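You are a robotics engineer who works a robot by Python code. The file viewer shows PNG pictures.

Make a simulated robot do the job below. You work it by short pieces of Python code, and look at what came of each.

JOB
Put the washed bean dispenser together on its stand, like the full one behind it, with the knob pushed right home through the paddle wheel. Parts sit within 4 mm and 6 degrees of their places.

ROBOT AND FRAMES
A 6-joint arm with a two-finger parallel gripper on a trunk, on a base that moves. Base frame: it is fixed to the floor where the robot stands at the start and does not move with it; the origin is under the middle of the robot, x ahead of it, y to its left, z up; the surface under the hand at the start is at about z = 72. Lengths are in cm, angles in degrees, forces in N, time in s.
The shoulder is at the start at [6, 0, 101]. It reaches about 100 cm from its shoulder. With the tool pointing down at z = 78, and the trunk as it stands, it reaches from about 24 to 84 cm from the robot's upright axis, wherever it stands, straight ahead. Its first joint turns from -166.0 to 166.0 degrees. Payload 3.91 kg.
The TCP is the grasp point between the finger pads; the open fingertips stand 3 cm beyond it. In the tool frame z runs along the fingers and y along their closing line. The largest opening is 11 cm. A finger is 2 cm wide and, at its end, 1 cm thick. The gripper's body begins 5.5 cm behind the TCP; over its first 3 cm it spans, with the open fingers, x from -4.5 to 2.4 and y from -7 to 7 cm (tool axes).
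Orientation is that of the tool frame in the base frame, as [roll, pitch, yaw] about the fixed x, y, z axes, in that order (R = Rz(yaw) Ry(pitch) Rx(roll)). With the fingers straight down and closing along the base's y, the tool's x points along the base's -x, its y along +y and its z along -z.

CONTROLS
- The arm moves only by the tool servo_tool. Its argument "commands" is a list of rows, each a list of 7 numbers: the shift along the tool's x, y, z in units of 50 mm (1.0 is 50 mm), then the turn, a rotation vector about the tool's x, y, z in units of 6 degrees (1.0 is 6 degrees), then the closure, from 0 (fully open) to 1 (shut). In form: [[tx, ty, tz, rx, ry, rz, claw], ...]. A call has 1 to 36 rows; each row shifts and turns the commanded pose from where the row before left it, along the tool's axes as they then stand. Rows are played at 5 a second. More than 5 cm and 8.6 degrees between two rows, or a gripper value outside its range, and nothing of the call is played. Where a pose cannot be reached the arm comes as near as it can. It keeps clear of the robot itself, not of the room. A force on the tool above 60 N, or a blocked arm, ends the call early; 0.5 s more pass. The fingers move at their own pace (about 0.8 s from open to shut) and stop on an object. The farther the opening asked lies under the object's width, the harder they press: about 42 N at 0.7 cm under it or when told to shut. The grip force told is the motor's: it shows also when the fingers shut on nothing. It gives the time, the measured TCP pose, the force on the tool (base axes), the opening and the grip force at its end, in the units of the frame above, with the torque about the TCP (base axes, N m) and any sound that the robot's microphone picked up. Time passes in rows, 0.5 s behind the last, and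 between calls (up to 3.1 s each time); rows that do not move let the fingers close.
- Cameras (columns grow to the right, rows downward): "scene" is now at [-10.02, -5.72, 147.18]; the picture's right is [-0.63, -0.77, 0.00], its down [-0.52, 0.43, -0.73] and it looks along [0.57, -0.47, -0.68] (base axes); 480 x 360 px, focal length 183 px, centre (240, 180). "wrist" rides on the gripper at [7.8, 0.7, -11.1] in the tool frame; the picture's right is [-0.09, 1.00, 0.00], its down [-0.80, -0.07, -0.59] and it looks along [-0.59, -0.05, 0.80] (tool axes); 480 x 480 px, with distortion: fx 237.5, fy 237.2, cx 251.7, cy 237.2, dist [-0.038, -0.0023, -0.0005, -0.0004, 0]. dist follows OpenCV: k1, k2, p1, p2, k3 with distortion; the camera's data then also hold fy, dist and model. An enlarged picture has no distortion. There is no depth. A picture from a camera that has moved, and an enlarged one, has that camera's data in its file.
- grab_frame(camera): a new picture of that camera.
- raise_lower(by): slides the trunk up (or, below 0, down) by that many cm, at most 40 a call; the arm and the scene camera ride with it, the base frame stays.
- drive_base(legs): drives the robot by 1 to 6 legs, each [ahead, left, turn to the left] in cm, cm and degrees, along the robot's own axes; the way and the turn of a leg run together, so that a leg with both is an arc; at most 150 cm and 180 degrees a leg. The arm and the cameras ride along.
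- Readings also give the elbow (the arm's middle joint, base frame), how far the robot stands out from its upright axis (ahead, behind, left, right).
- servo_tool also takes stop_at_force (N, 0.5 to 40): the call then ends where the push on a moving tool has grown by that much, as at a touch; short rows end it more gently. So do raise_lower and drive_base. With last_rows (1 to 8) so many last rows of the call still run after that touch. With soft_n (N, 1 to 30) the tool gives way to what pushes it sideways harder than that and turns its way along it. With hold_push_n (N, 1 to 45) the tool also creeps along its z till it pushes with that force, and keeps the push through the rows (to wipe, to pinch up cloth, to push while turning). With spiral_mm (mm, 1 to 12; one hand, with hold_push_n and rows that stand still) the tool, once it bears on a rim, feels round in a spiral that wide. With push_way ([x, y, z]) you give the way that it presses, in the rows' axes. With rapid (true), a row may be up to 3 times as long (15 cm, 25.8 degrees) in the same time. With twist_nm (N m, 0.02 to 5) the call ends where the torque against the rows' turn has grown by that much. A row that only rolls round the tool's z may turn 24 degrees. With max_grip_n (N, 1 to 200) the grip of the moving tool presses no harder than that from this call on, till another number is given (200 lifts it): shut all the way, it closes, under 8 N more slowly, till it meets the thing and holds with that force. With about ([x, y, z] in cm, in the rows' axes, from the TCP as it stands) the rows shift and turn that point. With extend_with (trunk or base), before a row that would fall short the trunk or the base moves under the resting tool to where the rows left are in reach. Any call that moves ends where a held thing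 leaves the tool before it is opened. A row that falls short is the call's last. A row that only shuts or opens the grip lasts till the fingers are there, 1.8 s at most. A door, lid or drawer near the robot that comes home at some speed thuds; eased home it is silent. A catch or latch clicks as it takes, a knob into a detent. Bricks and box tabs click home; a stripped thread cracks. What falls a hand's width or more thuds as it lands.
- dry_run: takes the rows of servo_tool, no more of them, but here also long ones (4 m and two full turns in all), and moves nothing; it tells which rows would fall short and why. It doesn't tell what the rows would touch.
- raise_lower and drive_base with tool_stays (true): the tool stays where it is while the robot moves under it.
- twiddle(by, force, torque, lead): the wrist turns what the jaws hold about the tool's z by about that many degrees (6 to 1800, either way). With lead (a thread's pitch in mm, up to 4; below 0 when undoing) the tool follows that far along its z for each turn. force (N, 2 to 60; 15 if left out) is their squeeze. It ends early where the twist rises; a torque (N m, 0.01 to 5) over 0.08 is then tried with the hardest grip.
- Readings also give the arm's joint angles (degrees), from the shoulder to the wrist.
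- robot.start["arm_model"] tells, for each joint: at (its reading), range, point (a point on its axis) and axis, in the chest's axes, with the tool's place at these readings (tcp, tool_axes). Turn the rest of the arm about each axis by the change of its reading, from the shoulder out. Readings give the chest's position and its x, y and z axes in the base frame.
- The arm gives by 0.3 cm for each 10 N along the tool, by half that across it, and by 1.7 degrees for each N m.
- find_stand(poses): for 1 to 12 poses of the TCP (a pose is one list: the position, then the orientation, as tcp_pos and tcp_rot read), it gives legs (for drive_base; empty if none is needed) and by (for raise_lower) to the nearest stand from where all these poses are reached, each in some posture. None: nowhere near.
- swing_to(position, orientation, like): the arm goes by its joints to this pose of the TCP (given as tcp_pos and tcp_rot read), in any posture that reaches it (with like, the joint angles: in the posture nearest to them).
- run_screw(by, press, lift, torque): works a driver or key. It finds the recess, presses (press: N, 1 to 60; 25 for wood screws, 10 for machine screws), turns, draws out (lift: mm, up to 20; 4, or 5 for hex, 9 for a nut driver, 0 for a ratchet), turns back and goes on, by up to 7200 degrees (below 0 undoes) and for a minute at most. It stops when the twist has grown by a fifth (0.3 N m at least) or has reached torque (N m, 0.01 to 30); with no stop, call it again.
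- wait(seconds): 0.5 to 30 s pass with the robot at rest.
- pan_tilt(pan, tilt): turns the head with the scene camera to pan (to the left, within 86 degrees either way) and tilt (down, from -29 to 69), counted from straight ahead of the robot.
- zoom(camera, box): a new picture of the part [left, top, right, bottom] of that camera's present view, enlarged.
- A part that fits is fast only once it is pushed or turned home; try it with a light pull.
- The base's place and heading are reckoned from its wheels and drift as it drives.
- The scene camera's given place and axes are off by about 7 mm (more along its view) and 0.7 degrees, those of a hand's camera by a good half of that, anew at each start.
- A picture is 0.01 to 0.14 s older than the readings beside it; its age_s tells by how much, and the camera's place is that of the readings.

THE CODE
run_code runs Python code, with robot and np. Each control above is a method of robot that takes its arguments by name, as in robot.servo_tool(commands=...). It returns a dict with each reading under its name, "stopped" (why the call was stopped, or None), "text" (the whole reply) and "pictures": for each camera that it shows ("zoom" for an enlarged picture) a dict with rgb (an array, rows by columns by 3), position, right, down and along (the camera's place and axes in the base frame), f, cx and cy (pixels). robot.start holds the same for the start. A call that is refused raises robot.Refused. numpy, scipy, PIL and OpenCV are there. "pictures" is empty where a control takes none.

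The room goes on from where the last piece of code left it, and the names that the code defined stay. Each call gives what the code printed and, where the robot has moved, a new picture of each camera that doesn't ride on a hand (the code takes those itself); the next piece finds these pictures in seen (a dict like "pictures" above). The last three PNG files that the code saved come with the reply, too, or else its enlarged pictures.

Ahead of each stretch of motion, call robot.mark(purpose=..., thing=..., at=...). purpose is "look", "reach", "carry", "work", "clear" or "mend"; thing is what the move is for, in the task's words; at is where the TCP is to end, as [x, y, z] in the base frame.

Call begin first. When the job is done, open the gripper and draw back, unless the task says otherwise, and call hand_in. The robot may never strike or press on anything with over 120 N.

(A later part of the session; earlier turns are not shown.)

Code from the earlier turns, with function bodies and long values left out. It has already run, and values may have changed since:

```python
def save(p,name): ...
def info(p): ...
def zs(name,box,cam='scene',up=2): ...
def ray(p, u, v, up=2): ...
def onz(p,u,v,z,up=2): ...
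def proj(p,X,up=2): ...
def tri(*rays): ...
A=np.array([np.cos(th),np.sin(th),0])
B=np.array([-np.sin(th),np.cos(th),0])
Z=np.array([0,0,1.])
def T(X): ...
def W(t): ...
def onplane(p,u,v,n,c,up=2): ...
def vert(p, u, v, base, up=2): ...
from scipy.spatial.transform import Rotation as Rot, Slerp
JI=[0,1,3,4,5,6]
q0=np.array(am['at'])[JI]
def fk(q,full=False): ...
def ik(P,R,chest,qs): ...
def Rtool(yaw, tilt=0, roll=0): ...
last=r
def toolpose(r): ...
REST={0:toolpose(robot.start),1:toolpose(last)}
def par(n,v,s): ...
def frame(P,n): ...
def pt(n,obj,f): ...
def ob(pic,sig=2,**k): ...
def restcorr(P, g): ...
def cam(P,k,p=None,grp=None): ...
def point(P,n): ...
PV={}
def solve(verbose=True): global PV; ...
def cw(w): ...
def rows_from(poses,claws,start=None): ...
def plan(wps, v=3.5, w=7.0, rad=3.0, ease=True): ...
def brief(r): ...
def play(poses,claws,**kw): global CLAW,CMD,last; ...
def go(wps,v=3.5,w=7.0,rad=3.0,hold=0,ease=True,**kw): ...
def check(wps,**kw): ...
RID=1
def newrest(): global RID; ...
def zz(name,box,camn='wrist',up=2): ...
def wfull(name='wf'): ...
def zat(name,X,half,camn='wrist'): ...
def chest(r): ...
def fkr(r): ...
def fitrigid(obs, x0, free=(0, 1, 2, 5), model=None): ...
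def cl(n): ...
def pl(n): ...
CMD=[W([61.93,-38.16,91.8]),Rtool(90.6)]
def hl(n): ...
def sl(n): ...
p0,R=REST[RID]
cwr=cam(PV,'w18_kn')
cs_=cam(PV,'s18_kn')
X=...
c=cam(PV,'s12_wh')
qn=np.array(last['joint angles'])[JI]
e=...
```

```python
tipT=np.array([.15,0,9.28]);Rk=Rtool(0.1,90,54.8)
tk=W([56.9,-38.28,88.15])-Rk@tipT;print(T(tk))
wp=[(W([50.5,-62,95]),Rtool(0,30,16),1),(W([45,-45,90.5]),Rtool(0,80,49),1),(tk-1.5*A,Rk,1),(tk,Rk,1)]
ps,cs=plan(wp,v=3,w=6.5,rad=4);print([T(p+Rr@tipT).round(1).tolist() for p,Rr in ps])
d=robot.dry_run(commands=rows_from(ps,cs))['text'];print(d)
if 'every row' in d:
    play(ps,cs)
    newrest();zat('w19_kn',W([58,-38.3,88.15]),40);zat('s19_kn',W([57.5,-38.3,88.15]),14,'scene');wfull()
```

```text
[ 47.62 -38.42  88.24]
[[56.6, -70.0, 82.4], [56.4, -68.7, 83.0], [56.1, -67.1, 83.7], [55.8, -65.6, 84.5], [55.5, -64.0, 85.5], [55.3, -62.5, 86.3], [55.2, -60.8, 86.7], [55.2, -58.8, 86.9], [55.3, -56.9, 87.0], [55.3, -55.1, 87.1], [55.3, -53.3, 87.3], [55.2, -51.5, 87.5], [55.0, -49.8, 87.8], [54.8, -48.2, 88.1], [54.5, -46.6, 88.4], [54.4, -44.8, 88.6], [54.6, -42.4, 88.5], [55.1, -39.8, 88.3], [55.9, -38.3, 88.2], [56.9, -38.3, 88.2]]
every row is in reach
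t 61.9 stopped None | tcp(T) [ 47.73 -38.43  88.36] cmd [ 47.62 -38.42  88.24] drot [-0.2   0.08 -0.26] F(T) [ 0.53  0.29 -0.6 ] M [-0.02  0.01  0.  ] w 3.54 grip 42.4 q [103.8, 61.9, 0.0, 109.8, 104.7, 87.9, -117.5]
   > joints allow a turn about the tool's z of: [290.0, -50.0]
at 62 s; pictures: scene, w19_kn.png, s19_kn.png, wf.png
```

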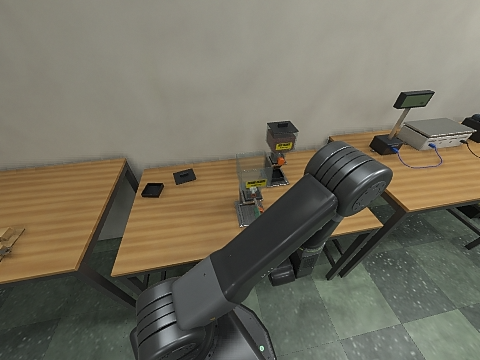

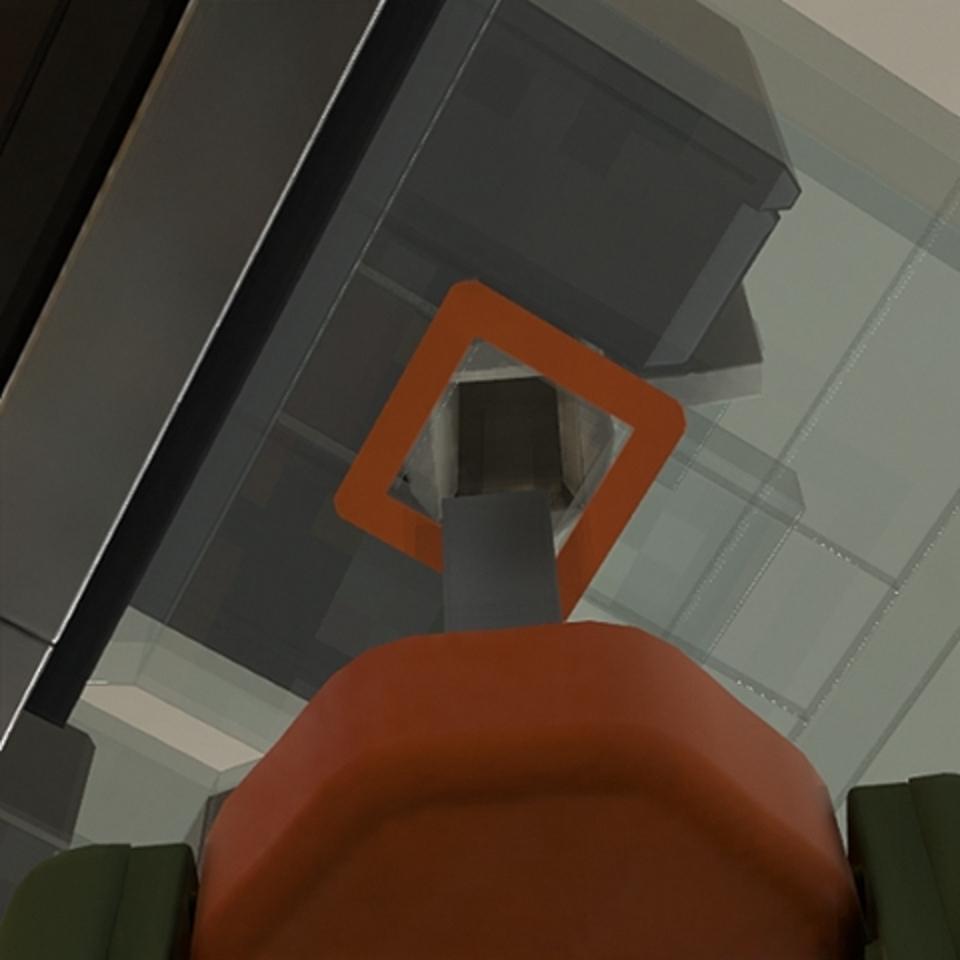

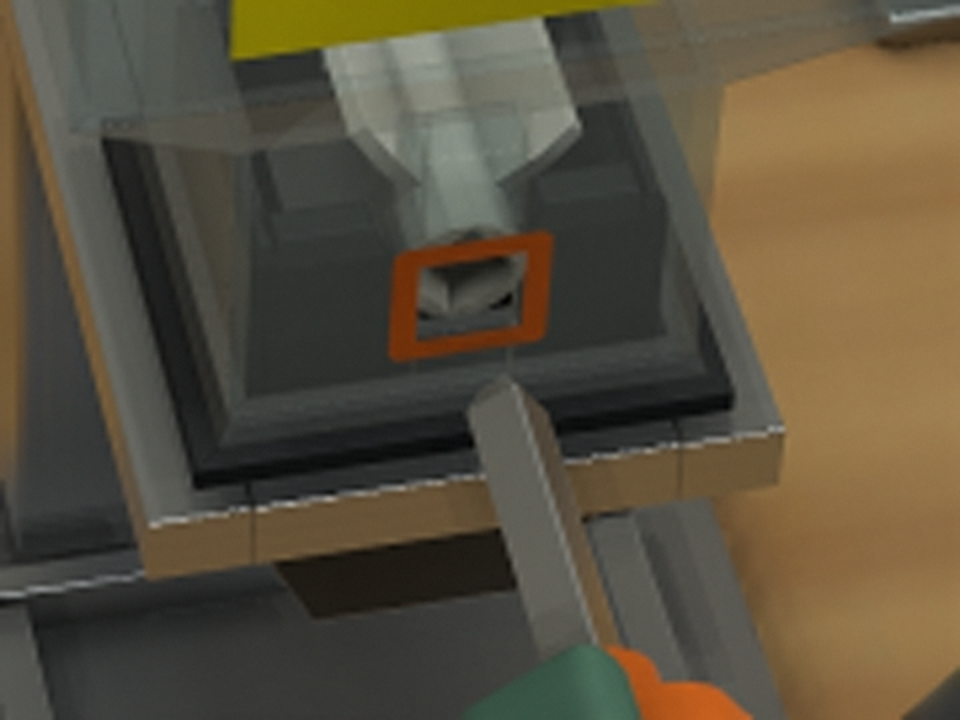

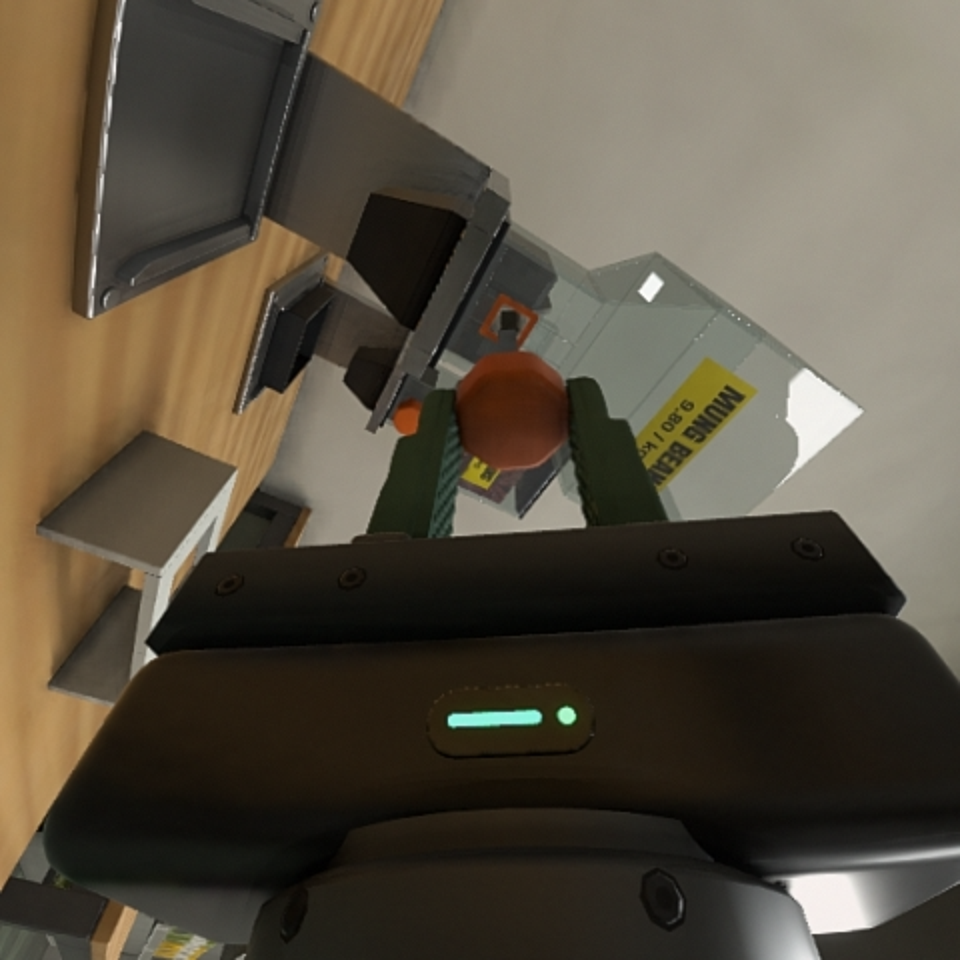

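```python
zz('w19_st',[120,60,300,240])
ob('s19_kn',StFL=(147,526),StFR=(785,429),sig=4)
p0,R=REST[RID];cwr=cam(PV,'w19_kn');cs_=cam(PV,'s19_kn')
Xs={}
for n,a,b in [('oLL',(467,275),(389,363)),('oUL',(690,410),(396,253)),('oLR',(330,505),(546,341)),('iLL',(478,338),(415,341)),('iUL',(634,430),(418,269)),('iLR',(387,492),(523,325)),('tipL',(549,490),(468,408))]:
    X,e=tri(ray(cwr,*a),ray(cs_,*b));Xs[n]=X;print(n,T(X),R.T@(X-p0),e)
hc=(Xs['oUL']+Xs['oLR']+Xs['iUL']+Xs['iLR'])/4;print('hole',T(hc),R.T@(hc-p0))
ah=T(hc)[0]
n=R[:,2]
for uv in [(441,499),(549,490)]: print('tip',R.T@(onplane(cwr,*uv,n,(p0+9.28*n)@n)-p0))
for d in (.8,1.0):
    print('bore',d,[(R.T@(onplane(cwr,*uv,A,ah+d)-p0)).round(2).tolist() for uv in [(458,383),(553,375),(457,496),(565,485)]],T(np.mean([onplane(cwr,*uv,A,ah+d) for uv in [(458,383),(553,375),(457,496),(565,485)]],0)))
print('tip scene',[T(onplane(cs_,*uv,A,T(Xs['tipL'])[0])) for uv in [(468,408),(507,374),(546,408)]])
print('tool z',T(n),T(CMD[1][:,2]))
```

```text
oLL [ 58.73 -37.16  87.31] [ 1.66 -0.09 10.99] [0.0, 0.0]
oUL [ 58.84 -37.2   89.38] [ 0.43  1.57 11.1 ] [0.01, 0.01]
oLR [ 58.77 -39.33  87.26] [-0.08 -1.38 11.04] [0.04, 0.04]
iLL [ 58.77 -37.53  87.63] [ 1.17 -0.05 11.04] [0.01, 0.01]
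iUL [ 58.78 -37.52  89.06] [ 0.35  1.13 11.04] [0.01, 0.01]
iLR [ 58.8  -39.    87.61] [-0.02 -0.91 11.07] [0.03, 0.03]
tipL [ 56.87 -37.75  88.36] [0.57 0.42 9.13] [0.01, 0.01]
hole [ 58.8  -38.26  88.33] [ 0.17  0.1  11.06]
tip [ 0.53 -0.38  9.28]
tip [0.53 0.42 9.28]
bore 0.8 [[0.58, -0.27, 11.86], [0.58, 0.51, 11.86], [-0.35, -0.36, 11.87], [-0.34, 0.55, 11.86]] [ 59.6  -38.31  88.36]
bore 1.0 [[0.52, -0.27, 12.06], [0.51, 0.51, 12.06], [-0.42, -0.37, 12.07], [-0.41, 0.55, 12.06]] [ 59.8  -38.36  88.4 ]
tip scene [array([ 56.87, -37.77,  88.35]), array([ 56.87, -38.27,  88.92]), array([ 56.87, -38.84,  88.12])]
tool z [ 1. -0. -0.] [1. 0. 0.]
at 62 s; pictures: w19_st.png
```

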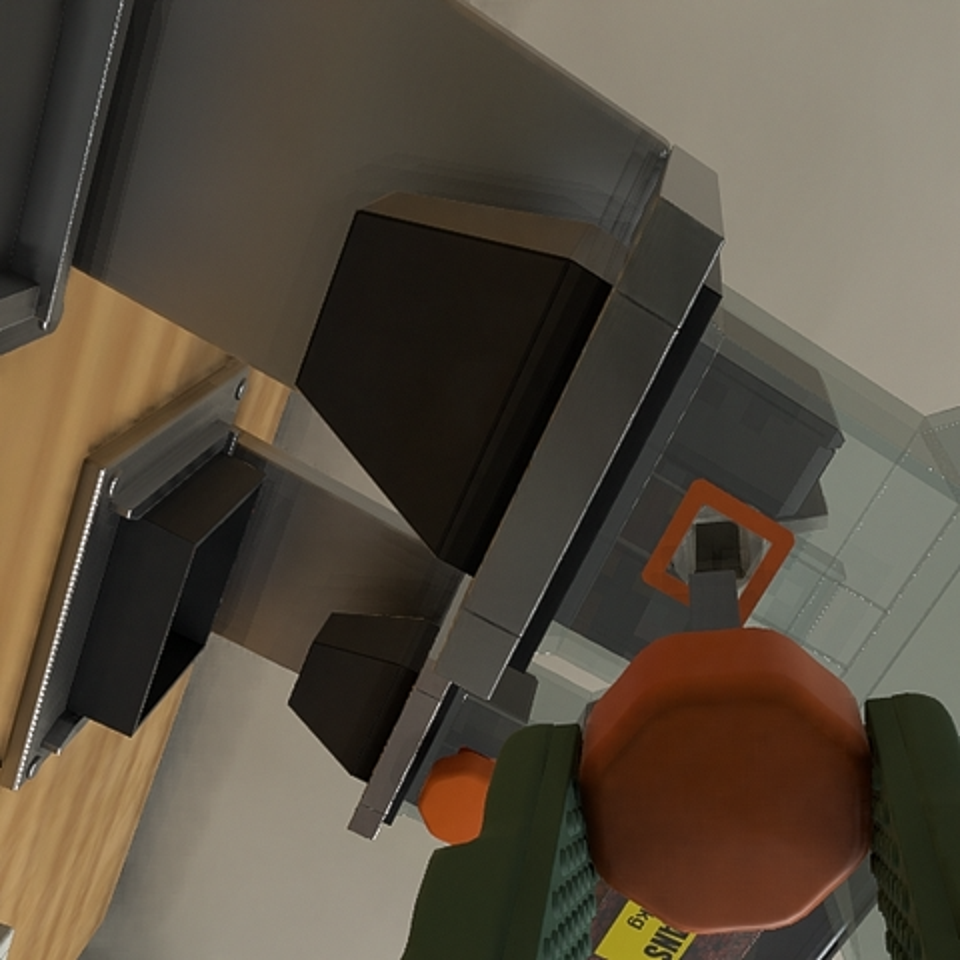

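```python
robot.mark(purpose='work',thing='knob through the paddle wheel',at=W([54.4,-38.4,88.3]).tolist())
k0=CMD[0]+CMD[1]@np.array([-.04,.07,0]);Ak=Rk[:,2]
ps,cs=plan([(k0+1.2*Ak,Rk,1),(k0+7.0*Ak,Rk,1)],v=0.4,rad=.3)
r=play(ps,cs,stop_at_force=6)
newrest();zat('w20_kn',W([58,-38.3,88.15]),60);zat('s20_kn',W([57.5,-38.3,88.15]),16,'scene')
```

```text
t 66.9 stopped None | tcp(T) [ 54.75 -38.5   88.33] cmd [ 54.62 -38.4   88.32] drot [-0.2 -0.  -0.1] F(T) [-1.43 -0.09  0.1 ] M [ 0.03 -0.03  0.01] w 3.54 grip 41.9 q [93.7, 61.5, 0.0, 106.2, 114.4, 84.9, -114.3]
   > joints allow a turn about the tool's z of: [280.0, -50.0]
at 67 s; pictures: scene, w20_kn.png, s20_kn.png
```

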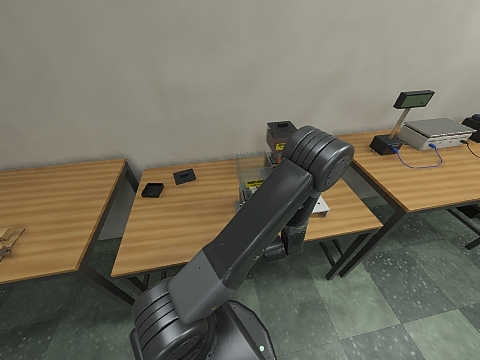

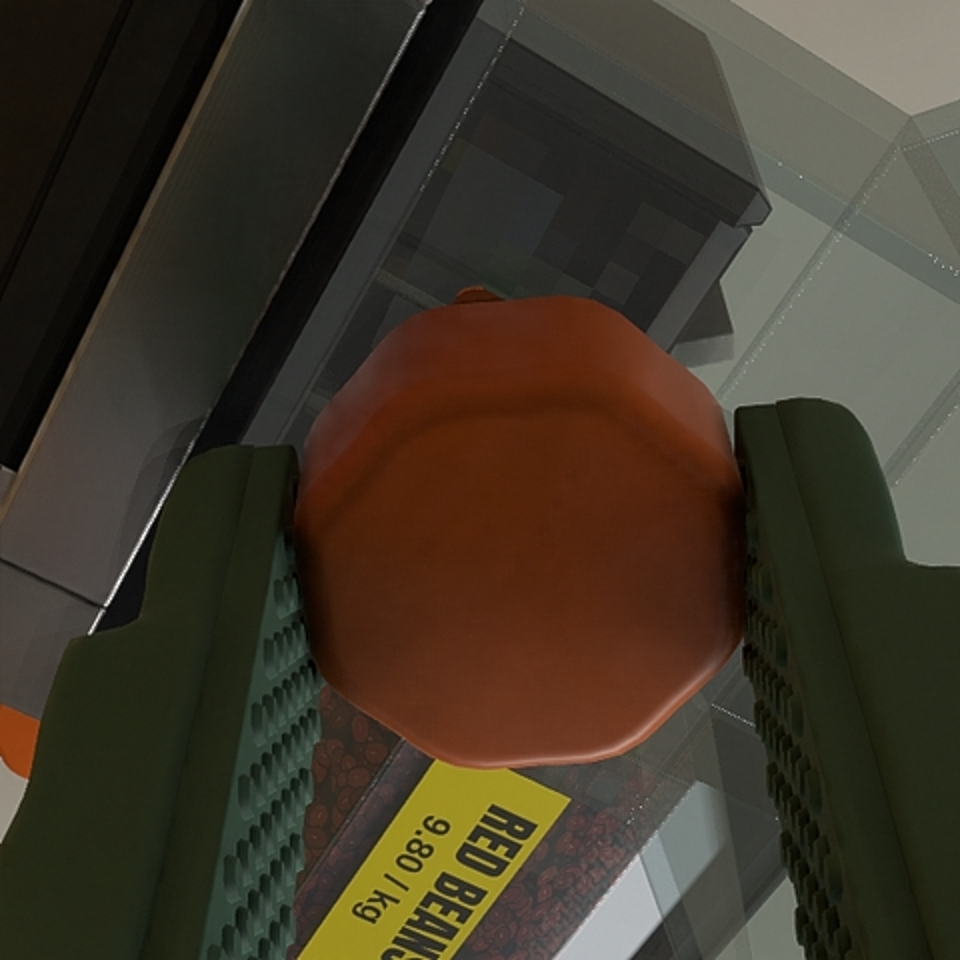

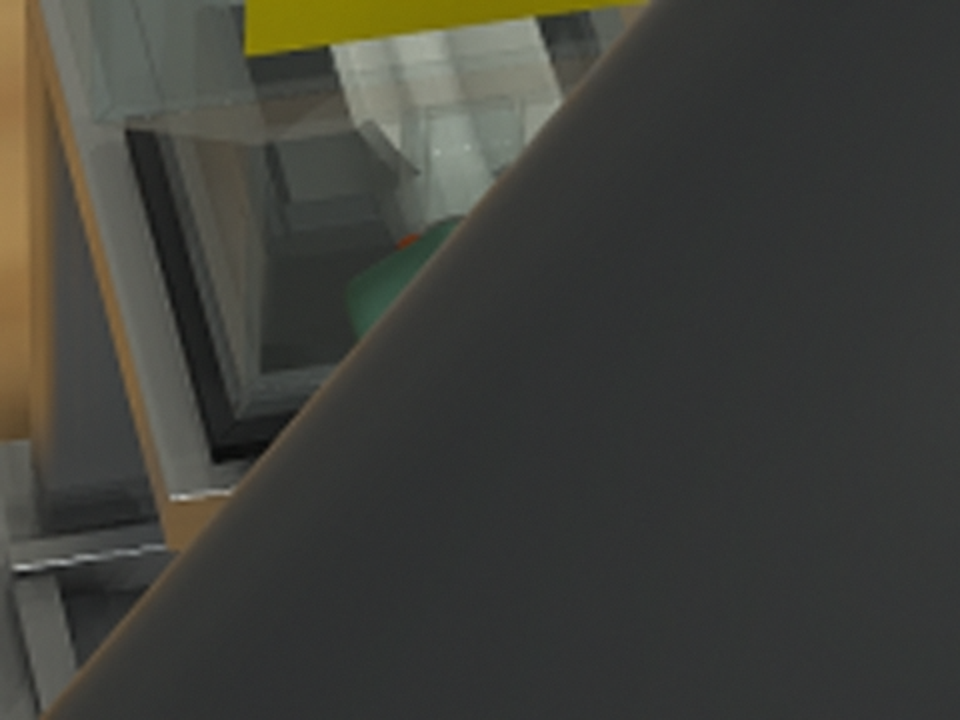

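```python
zz('w20_st',[130,20,330,220])
p0,R=REST[RID];cwr=cam(PV,'w20_kn');cs_=cam(PV,'s20_kn')
print('frame LL',T(onz(cwr,470,283,87.31)),T(onplane(cwr,470,283,B,-37.16)))
print('scene: stand FL',T(onz(cs_,168,498,85.5)),'flange FL',T(onz(cs_,214,455,86)),'flange BL',T(onz(cs_,126,131,86)),'hopper FL',T(onz(cs_,238,421,86)))
cs_=cam(PV,'s19_kn')
print('before: stand FL',T(onz(cs_,147,526,85.5)),'flange FL',T(onz(cs_,194,478,86)),'flange BL',T(onz(cs_,103,140,86)),'hopper FL',T(onz(cs_,219,448,86)))
```

```text
frame LL [ 58.91 -37.1   87.31] [ 59.07 -37.16  87.34]
scene: stand FL [ 58.07 -33.69  85.5 ] flange FL [ 58.33 -34.42  86.  ] flange BL [ 64.94 -34.4   86.  ] hopper FL [ 58.9 -34.9  86. ]
before: stand FL [ 58.02 -33.69  85.5 ] flange FL [ 58.32 -34.4   86.  ] flange BL [ 64.78 -34.39  86.  ] hopper FL [ 58.78 -34.84  86.  ]
at 67 s; pictures: w20_st.png
```

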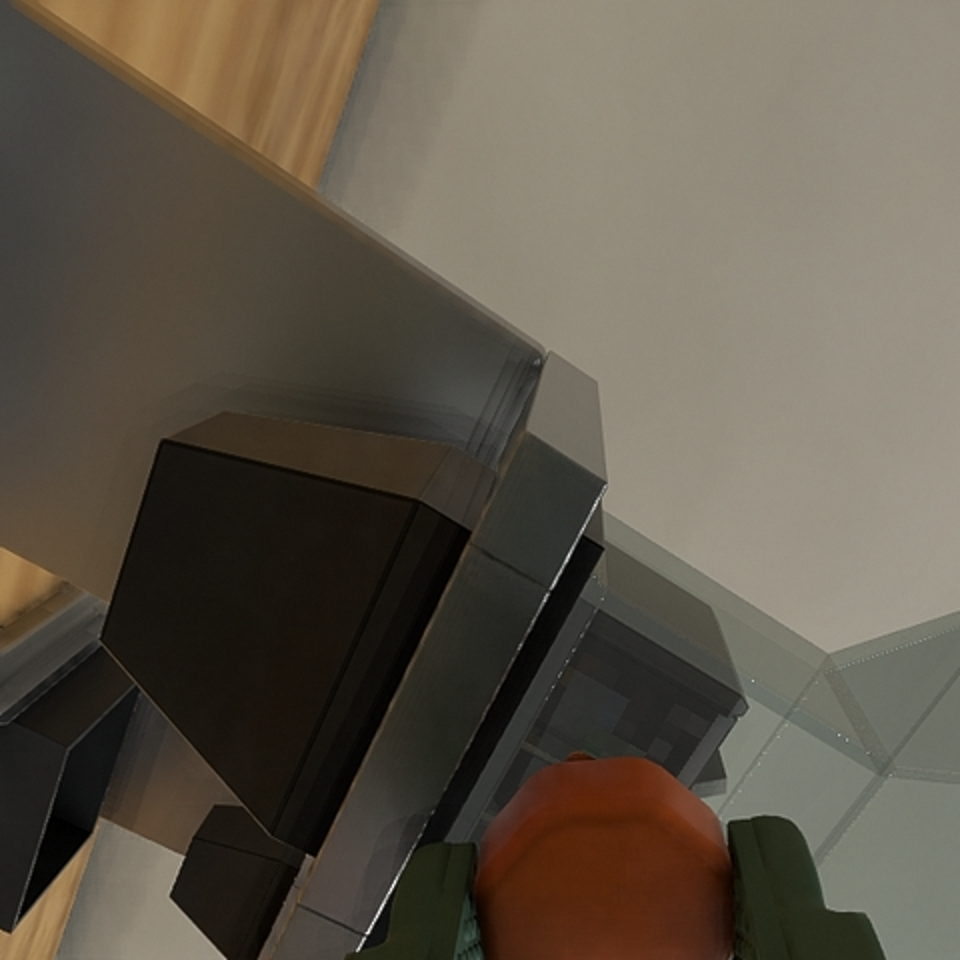

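```python
for n,v in dict(L_a=94,L_b=-3,L_y=8,La=5.5,Lb=6,Lz=.9,T_a=84,T_b=10,T_y=-12,Ta=4.4,Tb=4.5,Tz=2.8).items(): par(n,v,8)
for s,sn in((1,'L'),(-1,'R')):
    for t,tn in((-1,'F'),(1,'B')):
        pt('L'+tn+sn,'L',lambda P,s=s,t=t:(t*P['La'],s*P['Lb'],P['Lz']))
        pt('Tt'+tn+sn,'T',lambda P,s=s,t=t:(t*P['Ta'],s*P['Tb'],P['Tz']));pt('Tg'+tn+sn,'T',lambda P,s=s,t=t:(t*P['Ta'],s*P['Tb'],0))
ob('lidtray1',LFL=(611,424),LFR=(941,334),LBR=(869,162),LBL=(562,243),TtFL=(56,571),TtFR=(311,582),TtBL=(157,395),TgFR=(334,635),TgFL=(84,628))
ob('lidtray',LFL=(579,369),LFR=(866,293),LBR=(783,152),TtFL=(95,490),TtFR=(333,492),TtBL=(168,341),TtBR=(391,345),TgFL=(112,540),TgFR=(347,545),TgBR=(405,396))
ob('w1_fing',LFR=(227,605),LFL=(420,629),TgFR=(603,579),TtFR=(607,608))
ob('w12_hop',LBR=(169,918),LFR=(503,831),sig=3)
solve()
c=cam(PV,'lidtray1')
print([T(onz(c,*uv,72.85)) for uv in [(686,308),(812,276)]]);
b1=onz(c,686,308,72.85);print(T(vert(c,676,268,b1)))
```

```text
wt0=-0.20(0.03) wr0=0.15(0.05) st0=0.06(0.10) sr0=-0.32(0.08) wt1=0.18(0.04) wr1=-0.18(0.04) st1=-0.55(0.12) sr1=-0.42(0.07) wt2=-0.13(0.07) wr2=-0.05(0.06) st2=0.92(0.11) sr2=0.01(0.06) ox=-0.03(0.08) oy=0.16(0.10) oyaw=-0.04(0.07) z0=71.93(0.09) fx=0.92(0.02) fz=3.03(0.05) fy=5.57(0.02) S_a=62.00(0.04) S_b=-38.15(0.03) S_y=0.12(0.07) Sf=-7.41(0.03) Sb=8.38(0.04) Sw=6.91(0.02) St=0.72(0.05) Stf=-3.98(0.02) Stb=7.92(0.03) Stw=4.48(0.01) Sz=13.57(0.05) Sha=2.65(0.02) Shb=3.00(0.01) Ssf=-6.53(0.03) Ssb=7.44(0.04) Ssw=6.19(0.02) Ssz=0.92(0.05) Spt=1.16(0.05) K_a=57.02(0.05) K_b=-65.16(0.05) K_y=0.04(0.10) Ka=4.45(0.02) Kb=8.93(0.02) Kz=5.94(0.05) C_a=56.99(0.05) C_b=-62.13(0.04) C_y=0.03(0.15) Cfa=3.38(0.02) Cfb=3.78(0.02) Cfz=6.42(0.05) Cwa=2.47(0.02) Cwb=2.88(0.01) Cz=9.41(0.06) Csl=0.96(0.02) Csz=7.66(0.07)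 P_a=54.32(0.05) P_b=-2.18(0.05) P_y=0.11(0.18) Pl=1.30(0.01) Pr=1.65(5.00) Ph=2.45(0.02) Pz=1.52(0.09) Pvz=1.55(5.00) H_a=87.27(0.06) H_b=-24.79(0.05) H_y=-0.10(0.13) Ha=5.97(0.03) Hb=5.47(0.02) Hz1=9.18(0.05) Hz2=18.96(0.05) Hna=3.42(0.03) Hnb=3.02(0.03) PRv=2.22(0.01) Pt=0.29(0.02) Phr=0.85(0.05) L_a=95.69(0.12) L_b=-4.52(0.08) L_y=13.62(0.25) La=5.54(0.04) Lb=6.04(0.03) Lz=1.02(0.10) T_a=86.53(0.10) T_b=12.36(0.09) T_y=-12.72(0.29) Ta=4.38(0.04) Tb=4.44(0.03) Tz=2.66(0.06)
rms 0.5486274729753842
  out ('rack', 'KgFR', (752, 518)) [ 2.15 -0.45]
  out ('rack', 'CtFL', (408, 334)) [-2.02  2.7 ]
  out ('rack1', 'CtFL', (347, 362)) [-1.13 -2.05]
  out ('w1_wheel', 'PsF', (566, 317)) [2.43 1.21]
  out ('w8_hop', 'H1FR', (685, 206)) [-2.01 -0.15]
  out ('lidtray1', (-1, -1), (892, 199)) [-2.16 -1.32]
  out ('lidtray', (1, 1), (81, 654)) [ 2.03 -0.6 ]
[array([95.02, -2.21, 72.85]), array([95.99, -6.88, 72.85])]
[95.04 -2.29 74.84]
at 67 s; pictures: none, as the robot has not moved
```

```python
ch=np.array(last['chest position']);print(T(ch))
La,Lb,Ly=PV['L_a'],PV['L_b'],PV['L_y']
for nm,t,R in [('lid90',[La,Lb,76.3],Rtool(90+Ly)),('lid90 hi',[La,Lb,83],Rtool(90+Ly)),('lid90 hi2',[La,Lb,95],Rtool(90+Ly)),('lidm90',[La,Lb,76.3],Rtool(-90+Ly)),('lid0',[La,Lb,76.3],Rtool(Ly)),('lid0 t15',[La-.8,Lb-.2,76.4],Rtool(Ly,15)),('lidP',[62,-38.2,109],Rtool(90)),('lidP0',[61.2,-38.2,109],Rtool(0,15))]:
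    q,e=ik(W(t),R,ch,q0);print(nm,q.round(0),round(e,2),robot.find_stand(poses=[[*W(t).tolist(),*Rot.from_matrix(R).as_euler('xyz',degrees=True).tolist()]])['text'][:200])
for nm,t,R in [('tray',[81.6,13.5,75.9],Rtool(-12.7,50)),('trayP0',[48,-38.15,78],Rtool(0,50)),('trayP',[57,-38.15,76.5],Rtool(0,50))]:
    for qs in ([10,60,80,30,-30,0],[10,60,80,100,40,-100]):
        q,e=ik(W(t),R,ch,np.array(qs,float));print(nm,q.round(0),round(e,2))
```

```text
[ 12.86 -13.09 101.05]
lid90 [ 20.  88.  11.   0.  81. -95.] 0.0 legs: [[15.0, -7.5, 0.0]]
by: 0.0
lid90 hi [ 20.  83.  11.   0.  86. -95.] 0.0 legs: [[15.0, -7.5, 0.0]]
by: 0.0
lid90 hi2 [ 20.  79.   2.   0.  99. -95.] 0.07 legs: [[15.0, -7.5, 0.0]]
by: 0.0
lidm90 [20. 88. 11.  0. 81. 85.] 0.0 legs: [[15.0, -7.5, 0.0]]
by: 0.0
lid0 [20. 88. 11.  0. 81. -5.] 0.0 legs: [[15.0, -7.5, 0.0]]
by: 0.0
lid0 t15 [20. 77. 37.  2. 51. -6.] 0.0 legs: [[7.5, -7.5, 0.0]]
by: 0.0
lidP [  54.   30.   70.   -0.   80. -115.] 0.0 legs: []
by: 0.0
lidP0 [ 57.  24.  79.   8.  64. -31.] 0.0 legs: []
by: 0.0
tray [ -0.  67.  67.  96. -31. -68.] 0.0
tray [ -0.  67.  67.  96. -31. -68.] 0.0
trayP0 [ 84.  60. 126. -52. -53.  -6.] 0.0
trayP0 [  94.   57.  109.  102.   45. -161.] 0.0
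trayP [ 71.  62. 117. -44. -49.   1.] 0.0
trayP [  82.   59.  101.  109.   41. -155.] 0.0
at 67 s; pictures: scene
```

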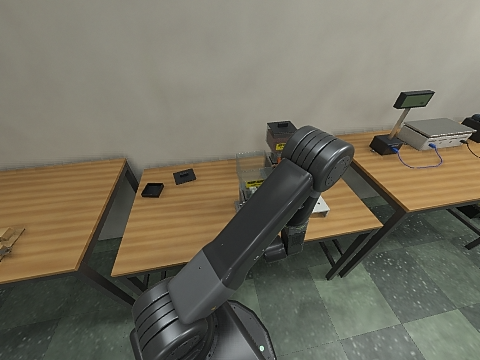

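```python
import itertools
BOX=dict(hopper=([56.4,-44.3,95],[67.6,-32.1,105]),funnel=([57.5,-43,92],[66.5,-33.4,95]),neck=([58.5,-42,85],[65.2,-34.4,92]),plate=([58,-42.7,84.3],[70,-33.6,85.6]),col=([68.5,-42.7,72],[70,-33.6,85]),spout=([59.3,-41,80.5],[64.4,-35.3,84.3]),
 knob=([56.2,-40.3,86.3],[59,-36.3,90.2]),base=([54.5,-45.1,72],[70.4,-31.2,72.7]),rack=([52.5,-74.1,72],[61.5,-56.2,78]),full=([77.5,-65,72],[93.5,-51,108]),table=([42.3,-100,66],[108,21,71.95]),wall=([108,-150,0],[120,100,200]),lid=([89,-12,72],[102.5,3,73]))
def gridbox(lo,hi,n=4): return np.array(list(itertools.product(*[np.linspace(l,h,n) for l,h in zip(lo,hi)])))
def handpts(w):
    return dict(fing=np.r_[gridbox([-1,w/2,-5.5],[1,w/2+1.2,3]),gridbox([-1,-w/2-1.2,-5.5],[1,-w/2,3])],body=np.r_[gridbox([-4.5,-7,-8.5],[2.4,7,-5.5],6),gridbox([-5.5,-7,-13],[2.8,7,-8.5],6)],cam=gridbox([5.8,-1.3,-13.6],[10.3,2.7,-9.4]))
def bd(P,b):
    lo,hi=np.array(b[0]),np.array(b[1]);return np.linalg.norm(np.maximum(np.maximum(lo-P,P-hi),0),axis=1).min()
MT=np.array([A,B,Z])
def clear(ps,cs,q=None,show=True,skip=()):
    q=np.array(last['joint angles'])[JI] if q is None else q;ch=np.array(last['chest position'])
    for i,((p,R),c) in enumerate(zip(ps,cs)):
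        qo=q;q,e=ik(p,R,ch,q);_,_,J=fk(q,True);J=np.array(J)+ch
        parts={k:((v@R.T+p)@MT.T,0) for k,v in handpts(11*(1-c)).items()}
        seg=lambda a,b:np.linspace(a,b,14)@MT.T
        parts['wrist']=(seg(p-13*R[:,2],J[4]),5.5);parts['fore']=(seg(J[3],J[4]),5.5);parts['upper']=(seg(J[1],J[2]),7)
        d=sorted((round(float(bd(P,b)-r),1),k,n) for k,(P,r) in parts.items() for n,b in BOX.items() if n not in skip)
        if show: print(i,T(p).round(1),q.round(0),'dq',round(float(np.abs(q-qo).max())),round(e,1),d[:2])
    return q
Ty=PV['T_y']+90;Tc=W([PV['T_a'],PV['T_b'],PV['z0']]);Rt_=Rtool(Ty,50)
ft=Rot.from_euler('z',Ty,degrees=True).apply(A)
# fingertip centre 2.5 cm before the tray's middle, 2.0 cm over its underside
tg=Tc-2.5*ft+[0,0,2.0]-3*Rt_[:,2];print('tray grasp',T(tg))
c0=CMD[0]
wp=[(c0-8.5*Ak,Rk,cw(4.8)),(W([51,-24,90]),Rtool(22,78,38),cw(8)),(W([68,-4,88]),Rtool(58,60,12),0),(tg-2*ft+[0,0,6.5],Rt_,0)]
ps,cs=plan(wp,v=3.5,w=7,rad=4);clear(ps,cs);print(robot.dry_run(commands=rows_from(ps,cs))['text'])
```

```text
tray grasp [85.47  7.68 75.86]
0 [ 53.4 -38.4  88.3] [  95.   62.  107.  113.   86. -115.] dq 2 0.0 [(0.0, 'fing', 'knob'), (1.8, 'fing', 'plate')]
1 [ 50.9 -38.4  88.3] [  99.   62.  108.  109.   87. -116.] dq 4 0.0 [(2.3, 'fing', 'knob'), (3.8, 'fing', 'funnel')]
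2 [ 48.1 -38.   88.4] [ 103.   62.  110.  105.   88. -118.] dq 4 0.0 [(5.1, 'fing', 'knob'), (6.3, 'fing', 'hopper')]
3 [ 47.1 -36.4  88.6] [ 104.   61.  112.  102.   87. -121.] dq 4 0.0 [(6.0, 'fing', 'knob'), (7.0, 'fing', 'hopper')]
4 [ 47.8 -33.5  88.9] [ 101.   59.  113.   99.   85. -124.] dq 4 0.0 [(5.1, 'fing', 'knob'), (6.3, 'fing', 'hopper')]
5 [ 48.8 -30.4  89.3] [  97.   57.  115.   98.   83. -127.] dq 4 0.0 [(4.7, 'fing', 'knob'), (5.7, 'fing', 'plate')]
6 [ 49.9 -27.2  89.6] [  92.   55.  117.   98.   80. -130.] dq 5 0.0 [(5.4, 'fing', 'plate'), (6.2, 'fing', 'neck')]
7 [ 51.2 -24.3  89.8] [  86.   52.  118.   98.   76. -131.] dq 6 0.0 [(6.6, 'fing', 'plate'), (7.4, 'body', 'knob')]
8 [ 53.  -21.6  89.8] [  80.   51.  117.   98.   75. -133.] dq 6 0.0 [(6.0, 'body', 'funnel'), (6.2, 'body', 'hopper')]
9 [ 55.2 -19.1  89.5] [  74.   50.  115.   99.   72. -134.] dq 6 0.0 [(4.3, 'body', 'hopper'), (5.2, 'body', 'funnel')]
10 [ 57.3 -16.6  89.3] [  68.   49.  113.   99.   70. -134.] dq 6 0.0 [(3.5, 'body', 'hopper'), (5.0, 'body', 'funnel')]
11 [ 59.4 -14.1  89. ] [  62.   48.  110.   98.   67. -134.] dq 6 0.0 [(3.9, 'body', 'hopper'), (5.4, 'body', 'funnel')]
12 [ 61.5 -11.6  88.8] [  56.   48.  107.   96.   63. -132.] dq 6 0.0 [(5.4, 'wrist', 'hopper'), (5.5, 'fore', 'hopper')]
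13 [63.6 -9.1 88.5] [  51.   47.  103.   94.   60. -130.] dq 6 0.0 [(4.6, 'fore', 'hopper'), (4.6, 'wrist', 'hopper')]
14 [65.8 -6.6 88.3] [  45.   47.   99.   90.   57. -127.] dq 5 0.0 [(5.4, 'fore', 'hopper'), (5.4, 'wrist', 'hopper')]
15 [68.1 -4.4 87.8] [  41.   48.   94.   85.   55. -123.] dq 5 0.0 [(7.2, 'fore', 'hopper'), (7.2, 'wrist', 'hopper')]
16 [70.7 -2.5 87.1] [  37.   50.   89.   82.   54. -121.] dq 5 0.0 [(8.8, 'fore', 'hopper'), (8.8, 'wrist', 'hopper')]
17 [73.5 -0.9 86.2] [  34.   53.   83.   78.   54. -118.] dq 6 0.0 [(10.2, 'fore', 'hopper'), (10.2, 'wrist', 'hopper')]
18 [76.3  0.7 85.3] [  32.   56.   76.   73.   54. -115.] dq 6 0.0 [(10.1, 'cam', 'table'), (10.2, 'fing', 'table')]
19 [79.1  2.3 84.3] [  29.   59.   69.   69.   55. -112.] dq 7 0.0 [(8.9, 'fing', 'lid'), (9.4, 'fing', 'table')]
20 [81.9  4.  83.4] [  27.   63.   62.   64.   57. -109.] dq 7 0.0 [(7.6, 'fing', 'lid'), (8.6, 'fing', 'table')]
21 [84.   5.2 82.7] [  26.   65.   56.   60.   59. -106.] dq 6 0.0 [(7.3, 'fing', 'lid'), (8.0, 'fing', 'table')]
22 [85.   5.7 82.4] [  25.   67.   53.   59.   59. -105.] dq 3 0.0 [(7.3, 'fing', 'lid'), (7.7, 'fing', 'table')]
every row is in reach
at 67 s; pictures: scene
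```

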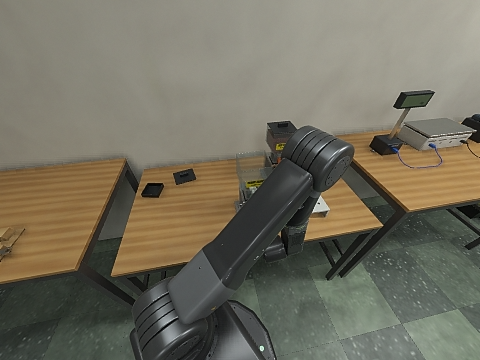

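```python
robot.mark(purpose='clear',thing='knob',at=(c0-8.5*Ak).tolist())
play([tuple(CMD)],[cw(4.8)])
robot.mark(purpose='reach',thing='tray',at=tg.tolist())
wp=[(c0-8.5*Ak,Rk,cw(4.8)),(W([49.5,-22,90]),Rtool(22,78,38),cw(8)),(W([65,-1,88]),Rtool(55,61,13),0),(tg-2*ft+[0,0,5.5],Rt_,0)]
ps,cs=plan(wp,v=3.5,w=7,rad=4);d=robot.dry_run(commands=rows_from(ps,cs))['text'];print(d)
if 'every row' in d:
    play(ps,cs)
    newrest();wfull();zat('w21_tr',Tc+[0,0,2],90);zat('s21_kn',W([59,-38.3,88]),20,'scene')
```

```text
t 67.7 stopped None | tcp(T) [ 54.78 -38.52  88.33] cmd [ 54.62 -38.4   88.32] drot [-0.1 -0.  -0.1] F(T) [ 0.65 -0.78 -1.  ] M [0.02 0.01 0.03] w 4.84 grip 0.0 q [93.6, 61.5, 0.0, 106.2, 114.4, 84.9, -114.2]
   > mean force: [-0.3, 0.19, -0.36]
   > joints allow a turn about the tool's z of: [280.0, -50.0]
every row is in reach
t 73.7 stopped None | tcp(T) [85.    5.62 81.39] cmd [85.03  5.73 81.36] drot [ 0.11  0.04 -0.01] F(T) [ 0.39  0.33 -0.3 ] M [-0.    0.01  0.02] w 10.86 grip 0.1 q [25.2, 67.3, 0.0, 53.6, 59.0, 59.2, -106.3]
   > joints allow a turn about the tool's z of: [270.0, -60.0]
at 74 s; pictures: scene, wf.png, w21_tr.png, s21_kn.png
```

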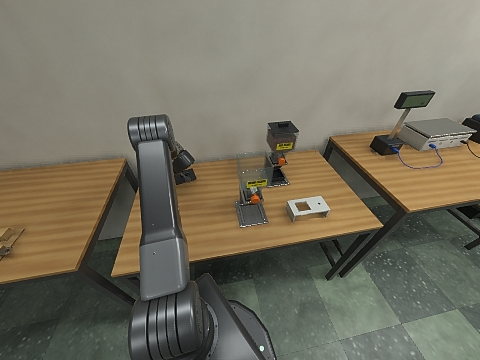

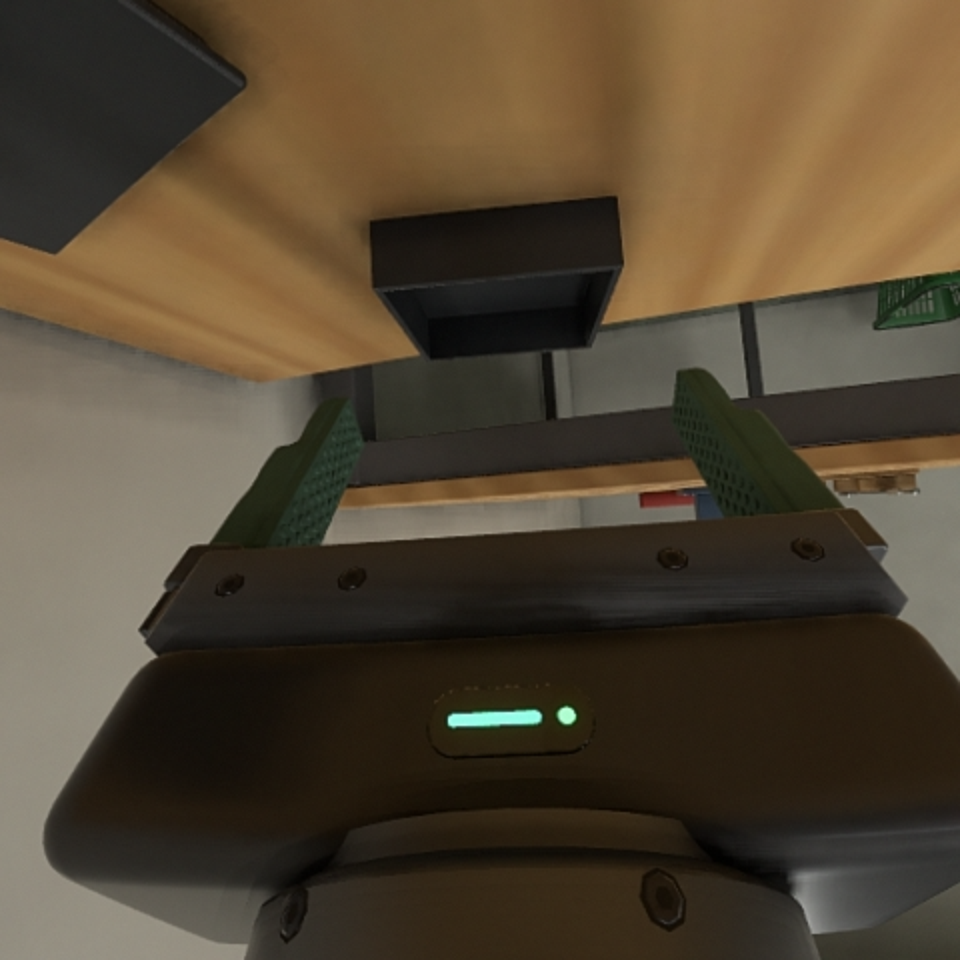

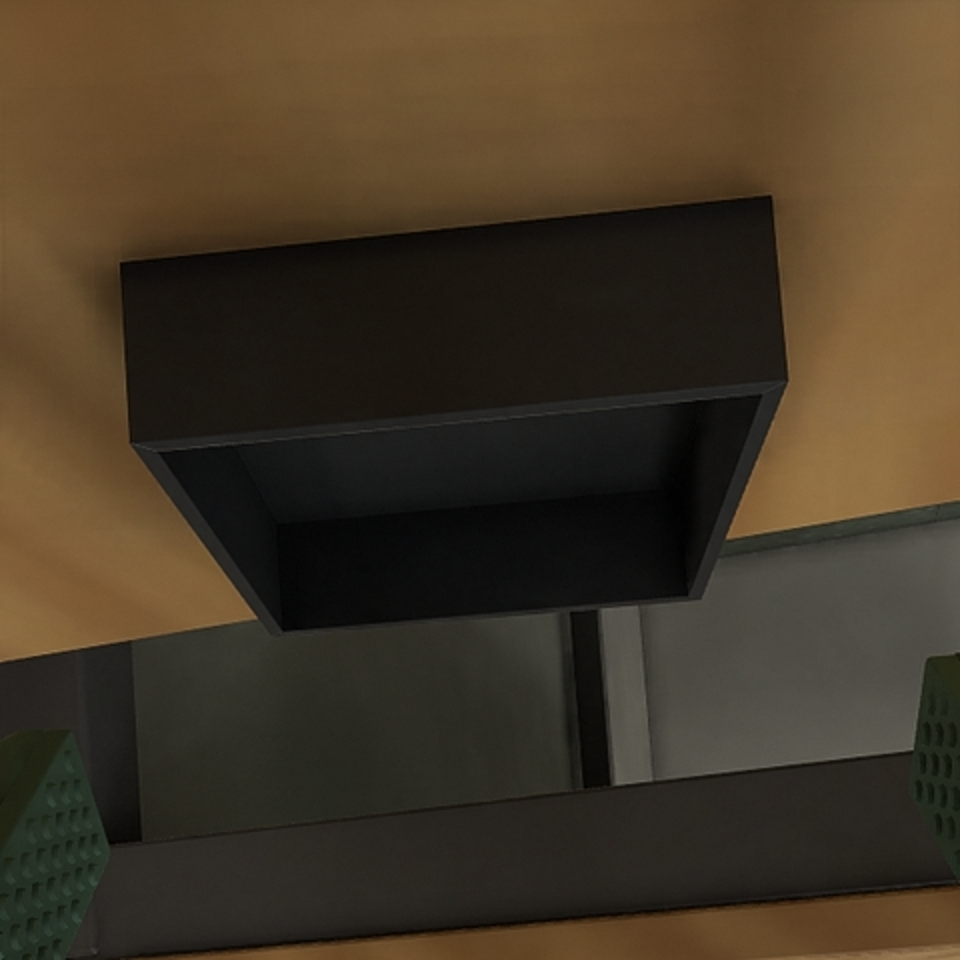

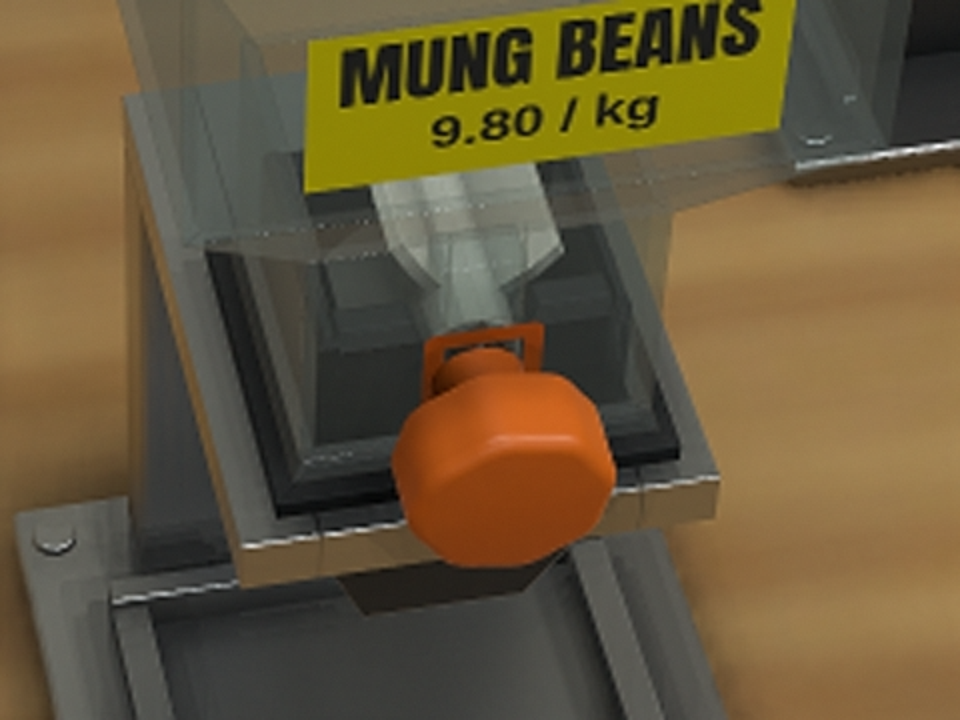

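```python
zat('s21_kn2',W([58,-38.3,88]),10,'scene');zat('s21_fk2',W([81,-58,88]),10,'scene')
ob('s21_kn',StFL=(242,548),StFR=(720,477),StBL=(123,97),SsBL=(56,538),SbBL=(15,513),sig=3)
ob('w21_tr',TgBR=(120,263),TgFR=(772,196),TtBR=(130,442),TtFR=(788,380),TtBL=(272,636),TtFL=(701,599),sig=2.5)
solve(False);print({k:round(float(v),2) for k,v in PV.items() if k.startswith(('T','z0','nw21','L'))})
c=cam(PV,'s21_kn')
print('face',T(onz(c,507,502,88.1)),T(onplane(c,507,502,B,-38.3)))
print('frame top corners',T(onz(c,426,337,89.38)),T(onz(c,544,321,89.38)),'hopper FL',T(onz(c,291,487,86)),'flange',T(onz(c,276,510,86)),T(onz(c,680,450,86)))
```

```text
{'z0': 72.0, 'L_a': 95.67, 'L_b': -4.59, 'L_y': 13.58, 'La': 5.54, 'Lb': 6.04, 'Lz': 1.04, 'T_a': 86.64, 'T_b': 12.3, 'T_y': -12.69, 'Ta': 4.47, 'Tb': 4.44, 'Tz': 2.58, 'nw21_0': -0.01, 'nw21_1': 0.03, 'nw21_2': -0.06, 'nw21_3': -0.01, 'nw21_4': 0.01, 'nw21_5': 0.02}
face [ 56.08 -38.02  88.1 ] [ 56.99 -38.3   86.99]
frame top corners [ 59.02 -37.2   89.38] [ 59.01 -39.35  89.38] hopper FL [ 58.88 -34.78  86.  ] flange [ 58.4 -34.4  86. ] [ 58.42 -41.97  86.  ]
at 74 s; pictures: s21_kn2.png, s21_fk2.png
```

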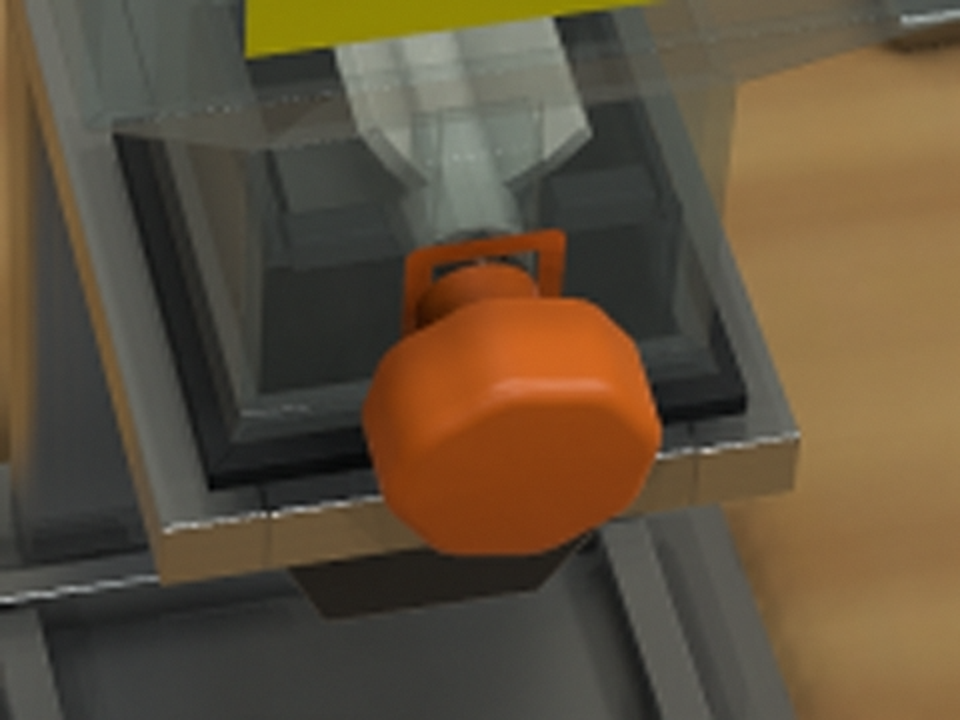

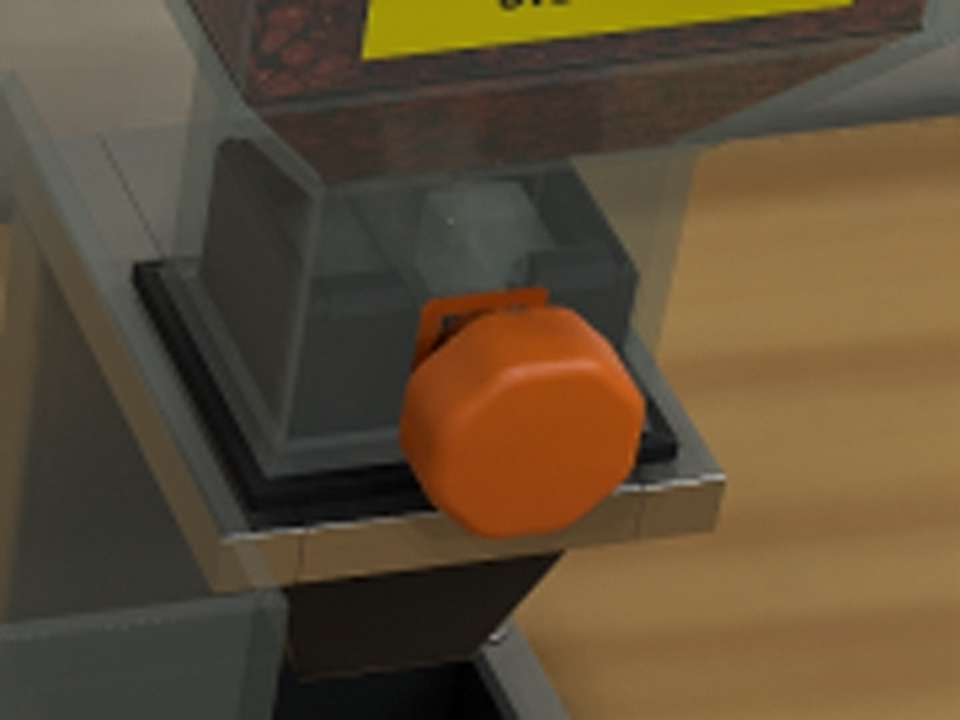

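```python
Ty=PV['T_y']+90;Tc=W([PV['T_a'],PV['T_b'],PV['z0']]);Rt_=Rtool(Ty,50);ft=Rot.from_euler('z',Ty,degrees=True).apply(A)
tg=Tc-2.5*ft+[0,0,1.95]-3*Rt_[:,2];print('tray grasp',T(tg))
# rails, from the earlier pictures
for a,b in [((783,275),(345,616)),((757,316),(357,583)),((755,717),(279,340))]:
    X,e=tri(ray(cam(PV,'w1_stand'),*a),ray(cam(PV,'stand1'),*b));print('rail',T(X)-[PV['S_a'],PV['S_b'],0],e)
go([(tg,Rt_,0)],v=2)
r=play([tuple(CMD)],[1.0],max_grip_n=25)
newrest();zat('w22_tr',Tc+[0,0,2],120)
```

```text
tray grasp [85.58  7.62 75.88]
rail [-6.24  5.28 73.59] [0.02, 0.02]
rail [-5.12  4.69 73.57] [0.01, 0.01]
rail [ 4.52  5.51 74.15] [0.07, 0.07]
t 75.3 stopped None | tcp(T) [85.6   7.51 75.92] cmd [85.58  7.62 75.88] drot [ 0.11  0.04 -0.04] F(T) [-0.12 -0.41 -0.5 ] M [-0.01  0.    0.  ] w 10.86 grip 0.0 q [23.6, 73.4, 0.0, 50.3, 61.0, 56.6, -108.4]
   > joints allow a turn about the tool's z of: [280.0, -60.0]
t 76.5 stopped None | tcp(T) [85.62  7.47 75.96] cmd [85.58  7.62 75.88] drot [ 0.11  0.04 -0.04] F(T) [ 0.77 -0.15  0.5 ] M [-0.02  0.04 -0.01] w 8.93 grip 24.6 q [23.7, 73.4, 0.0, 50.3, 61.0, 56.7, -108.5]
   > mean force: [-0.26, -0.2, 0.08]
   > joints allow a turn about the tool's z of: [280.0, -60.0]
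at 77 s; pictures: scene, w22_tr.png
```

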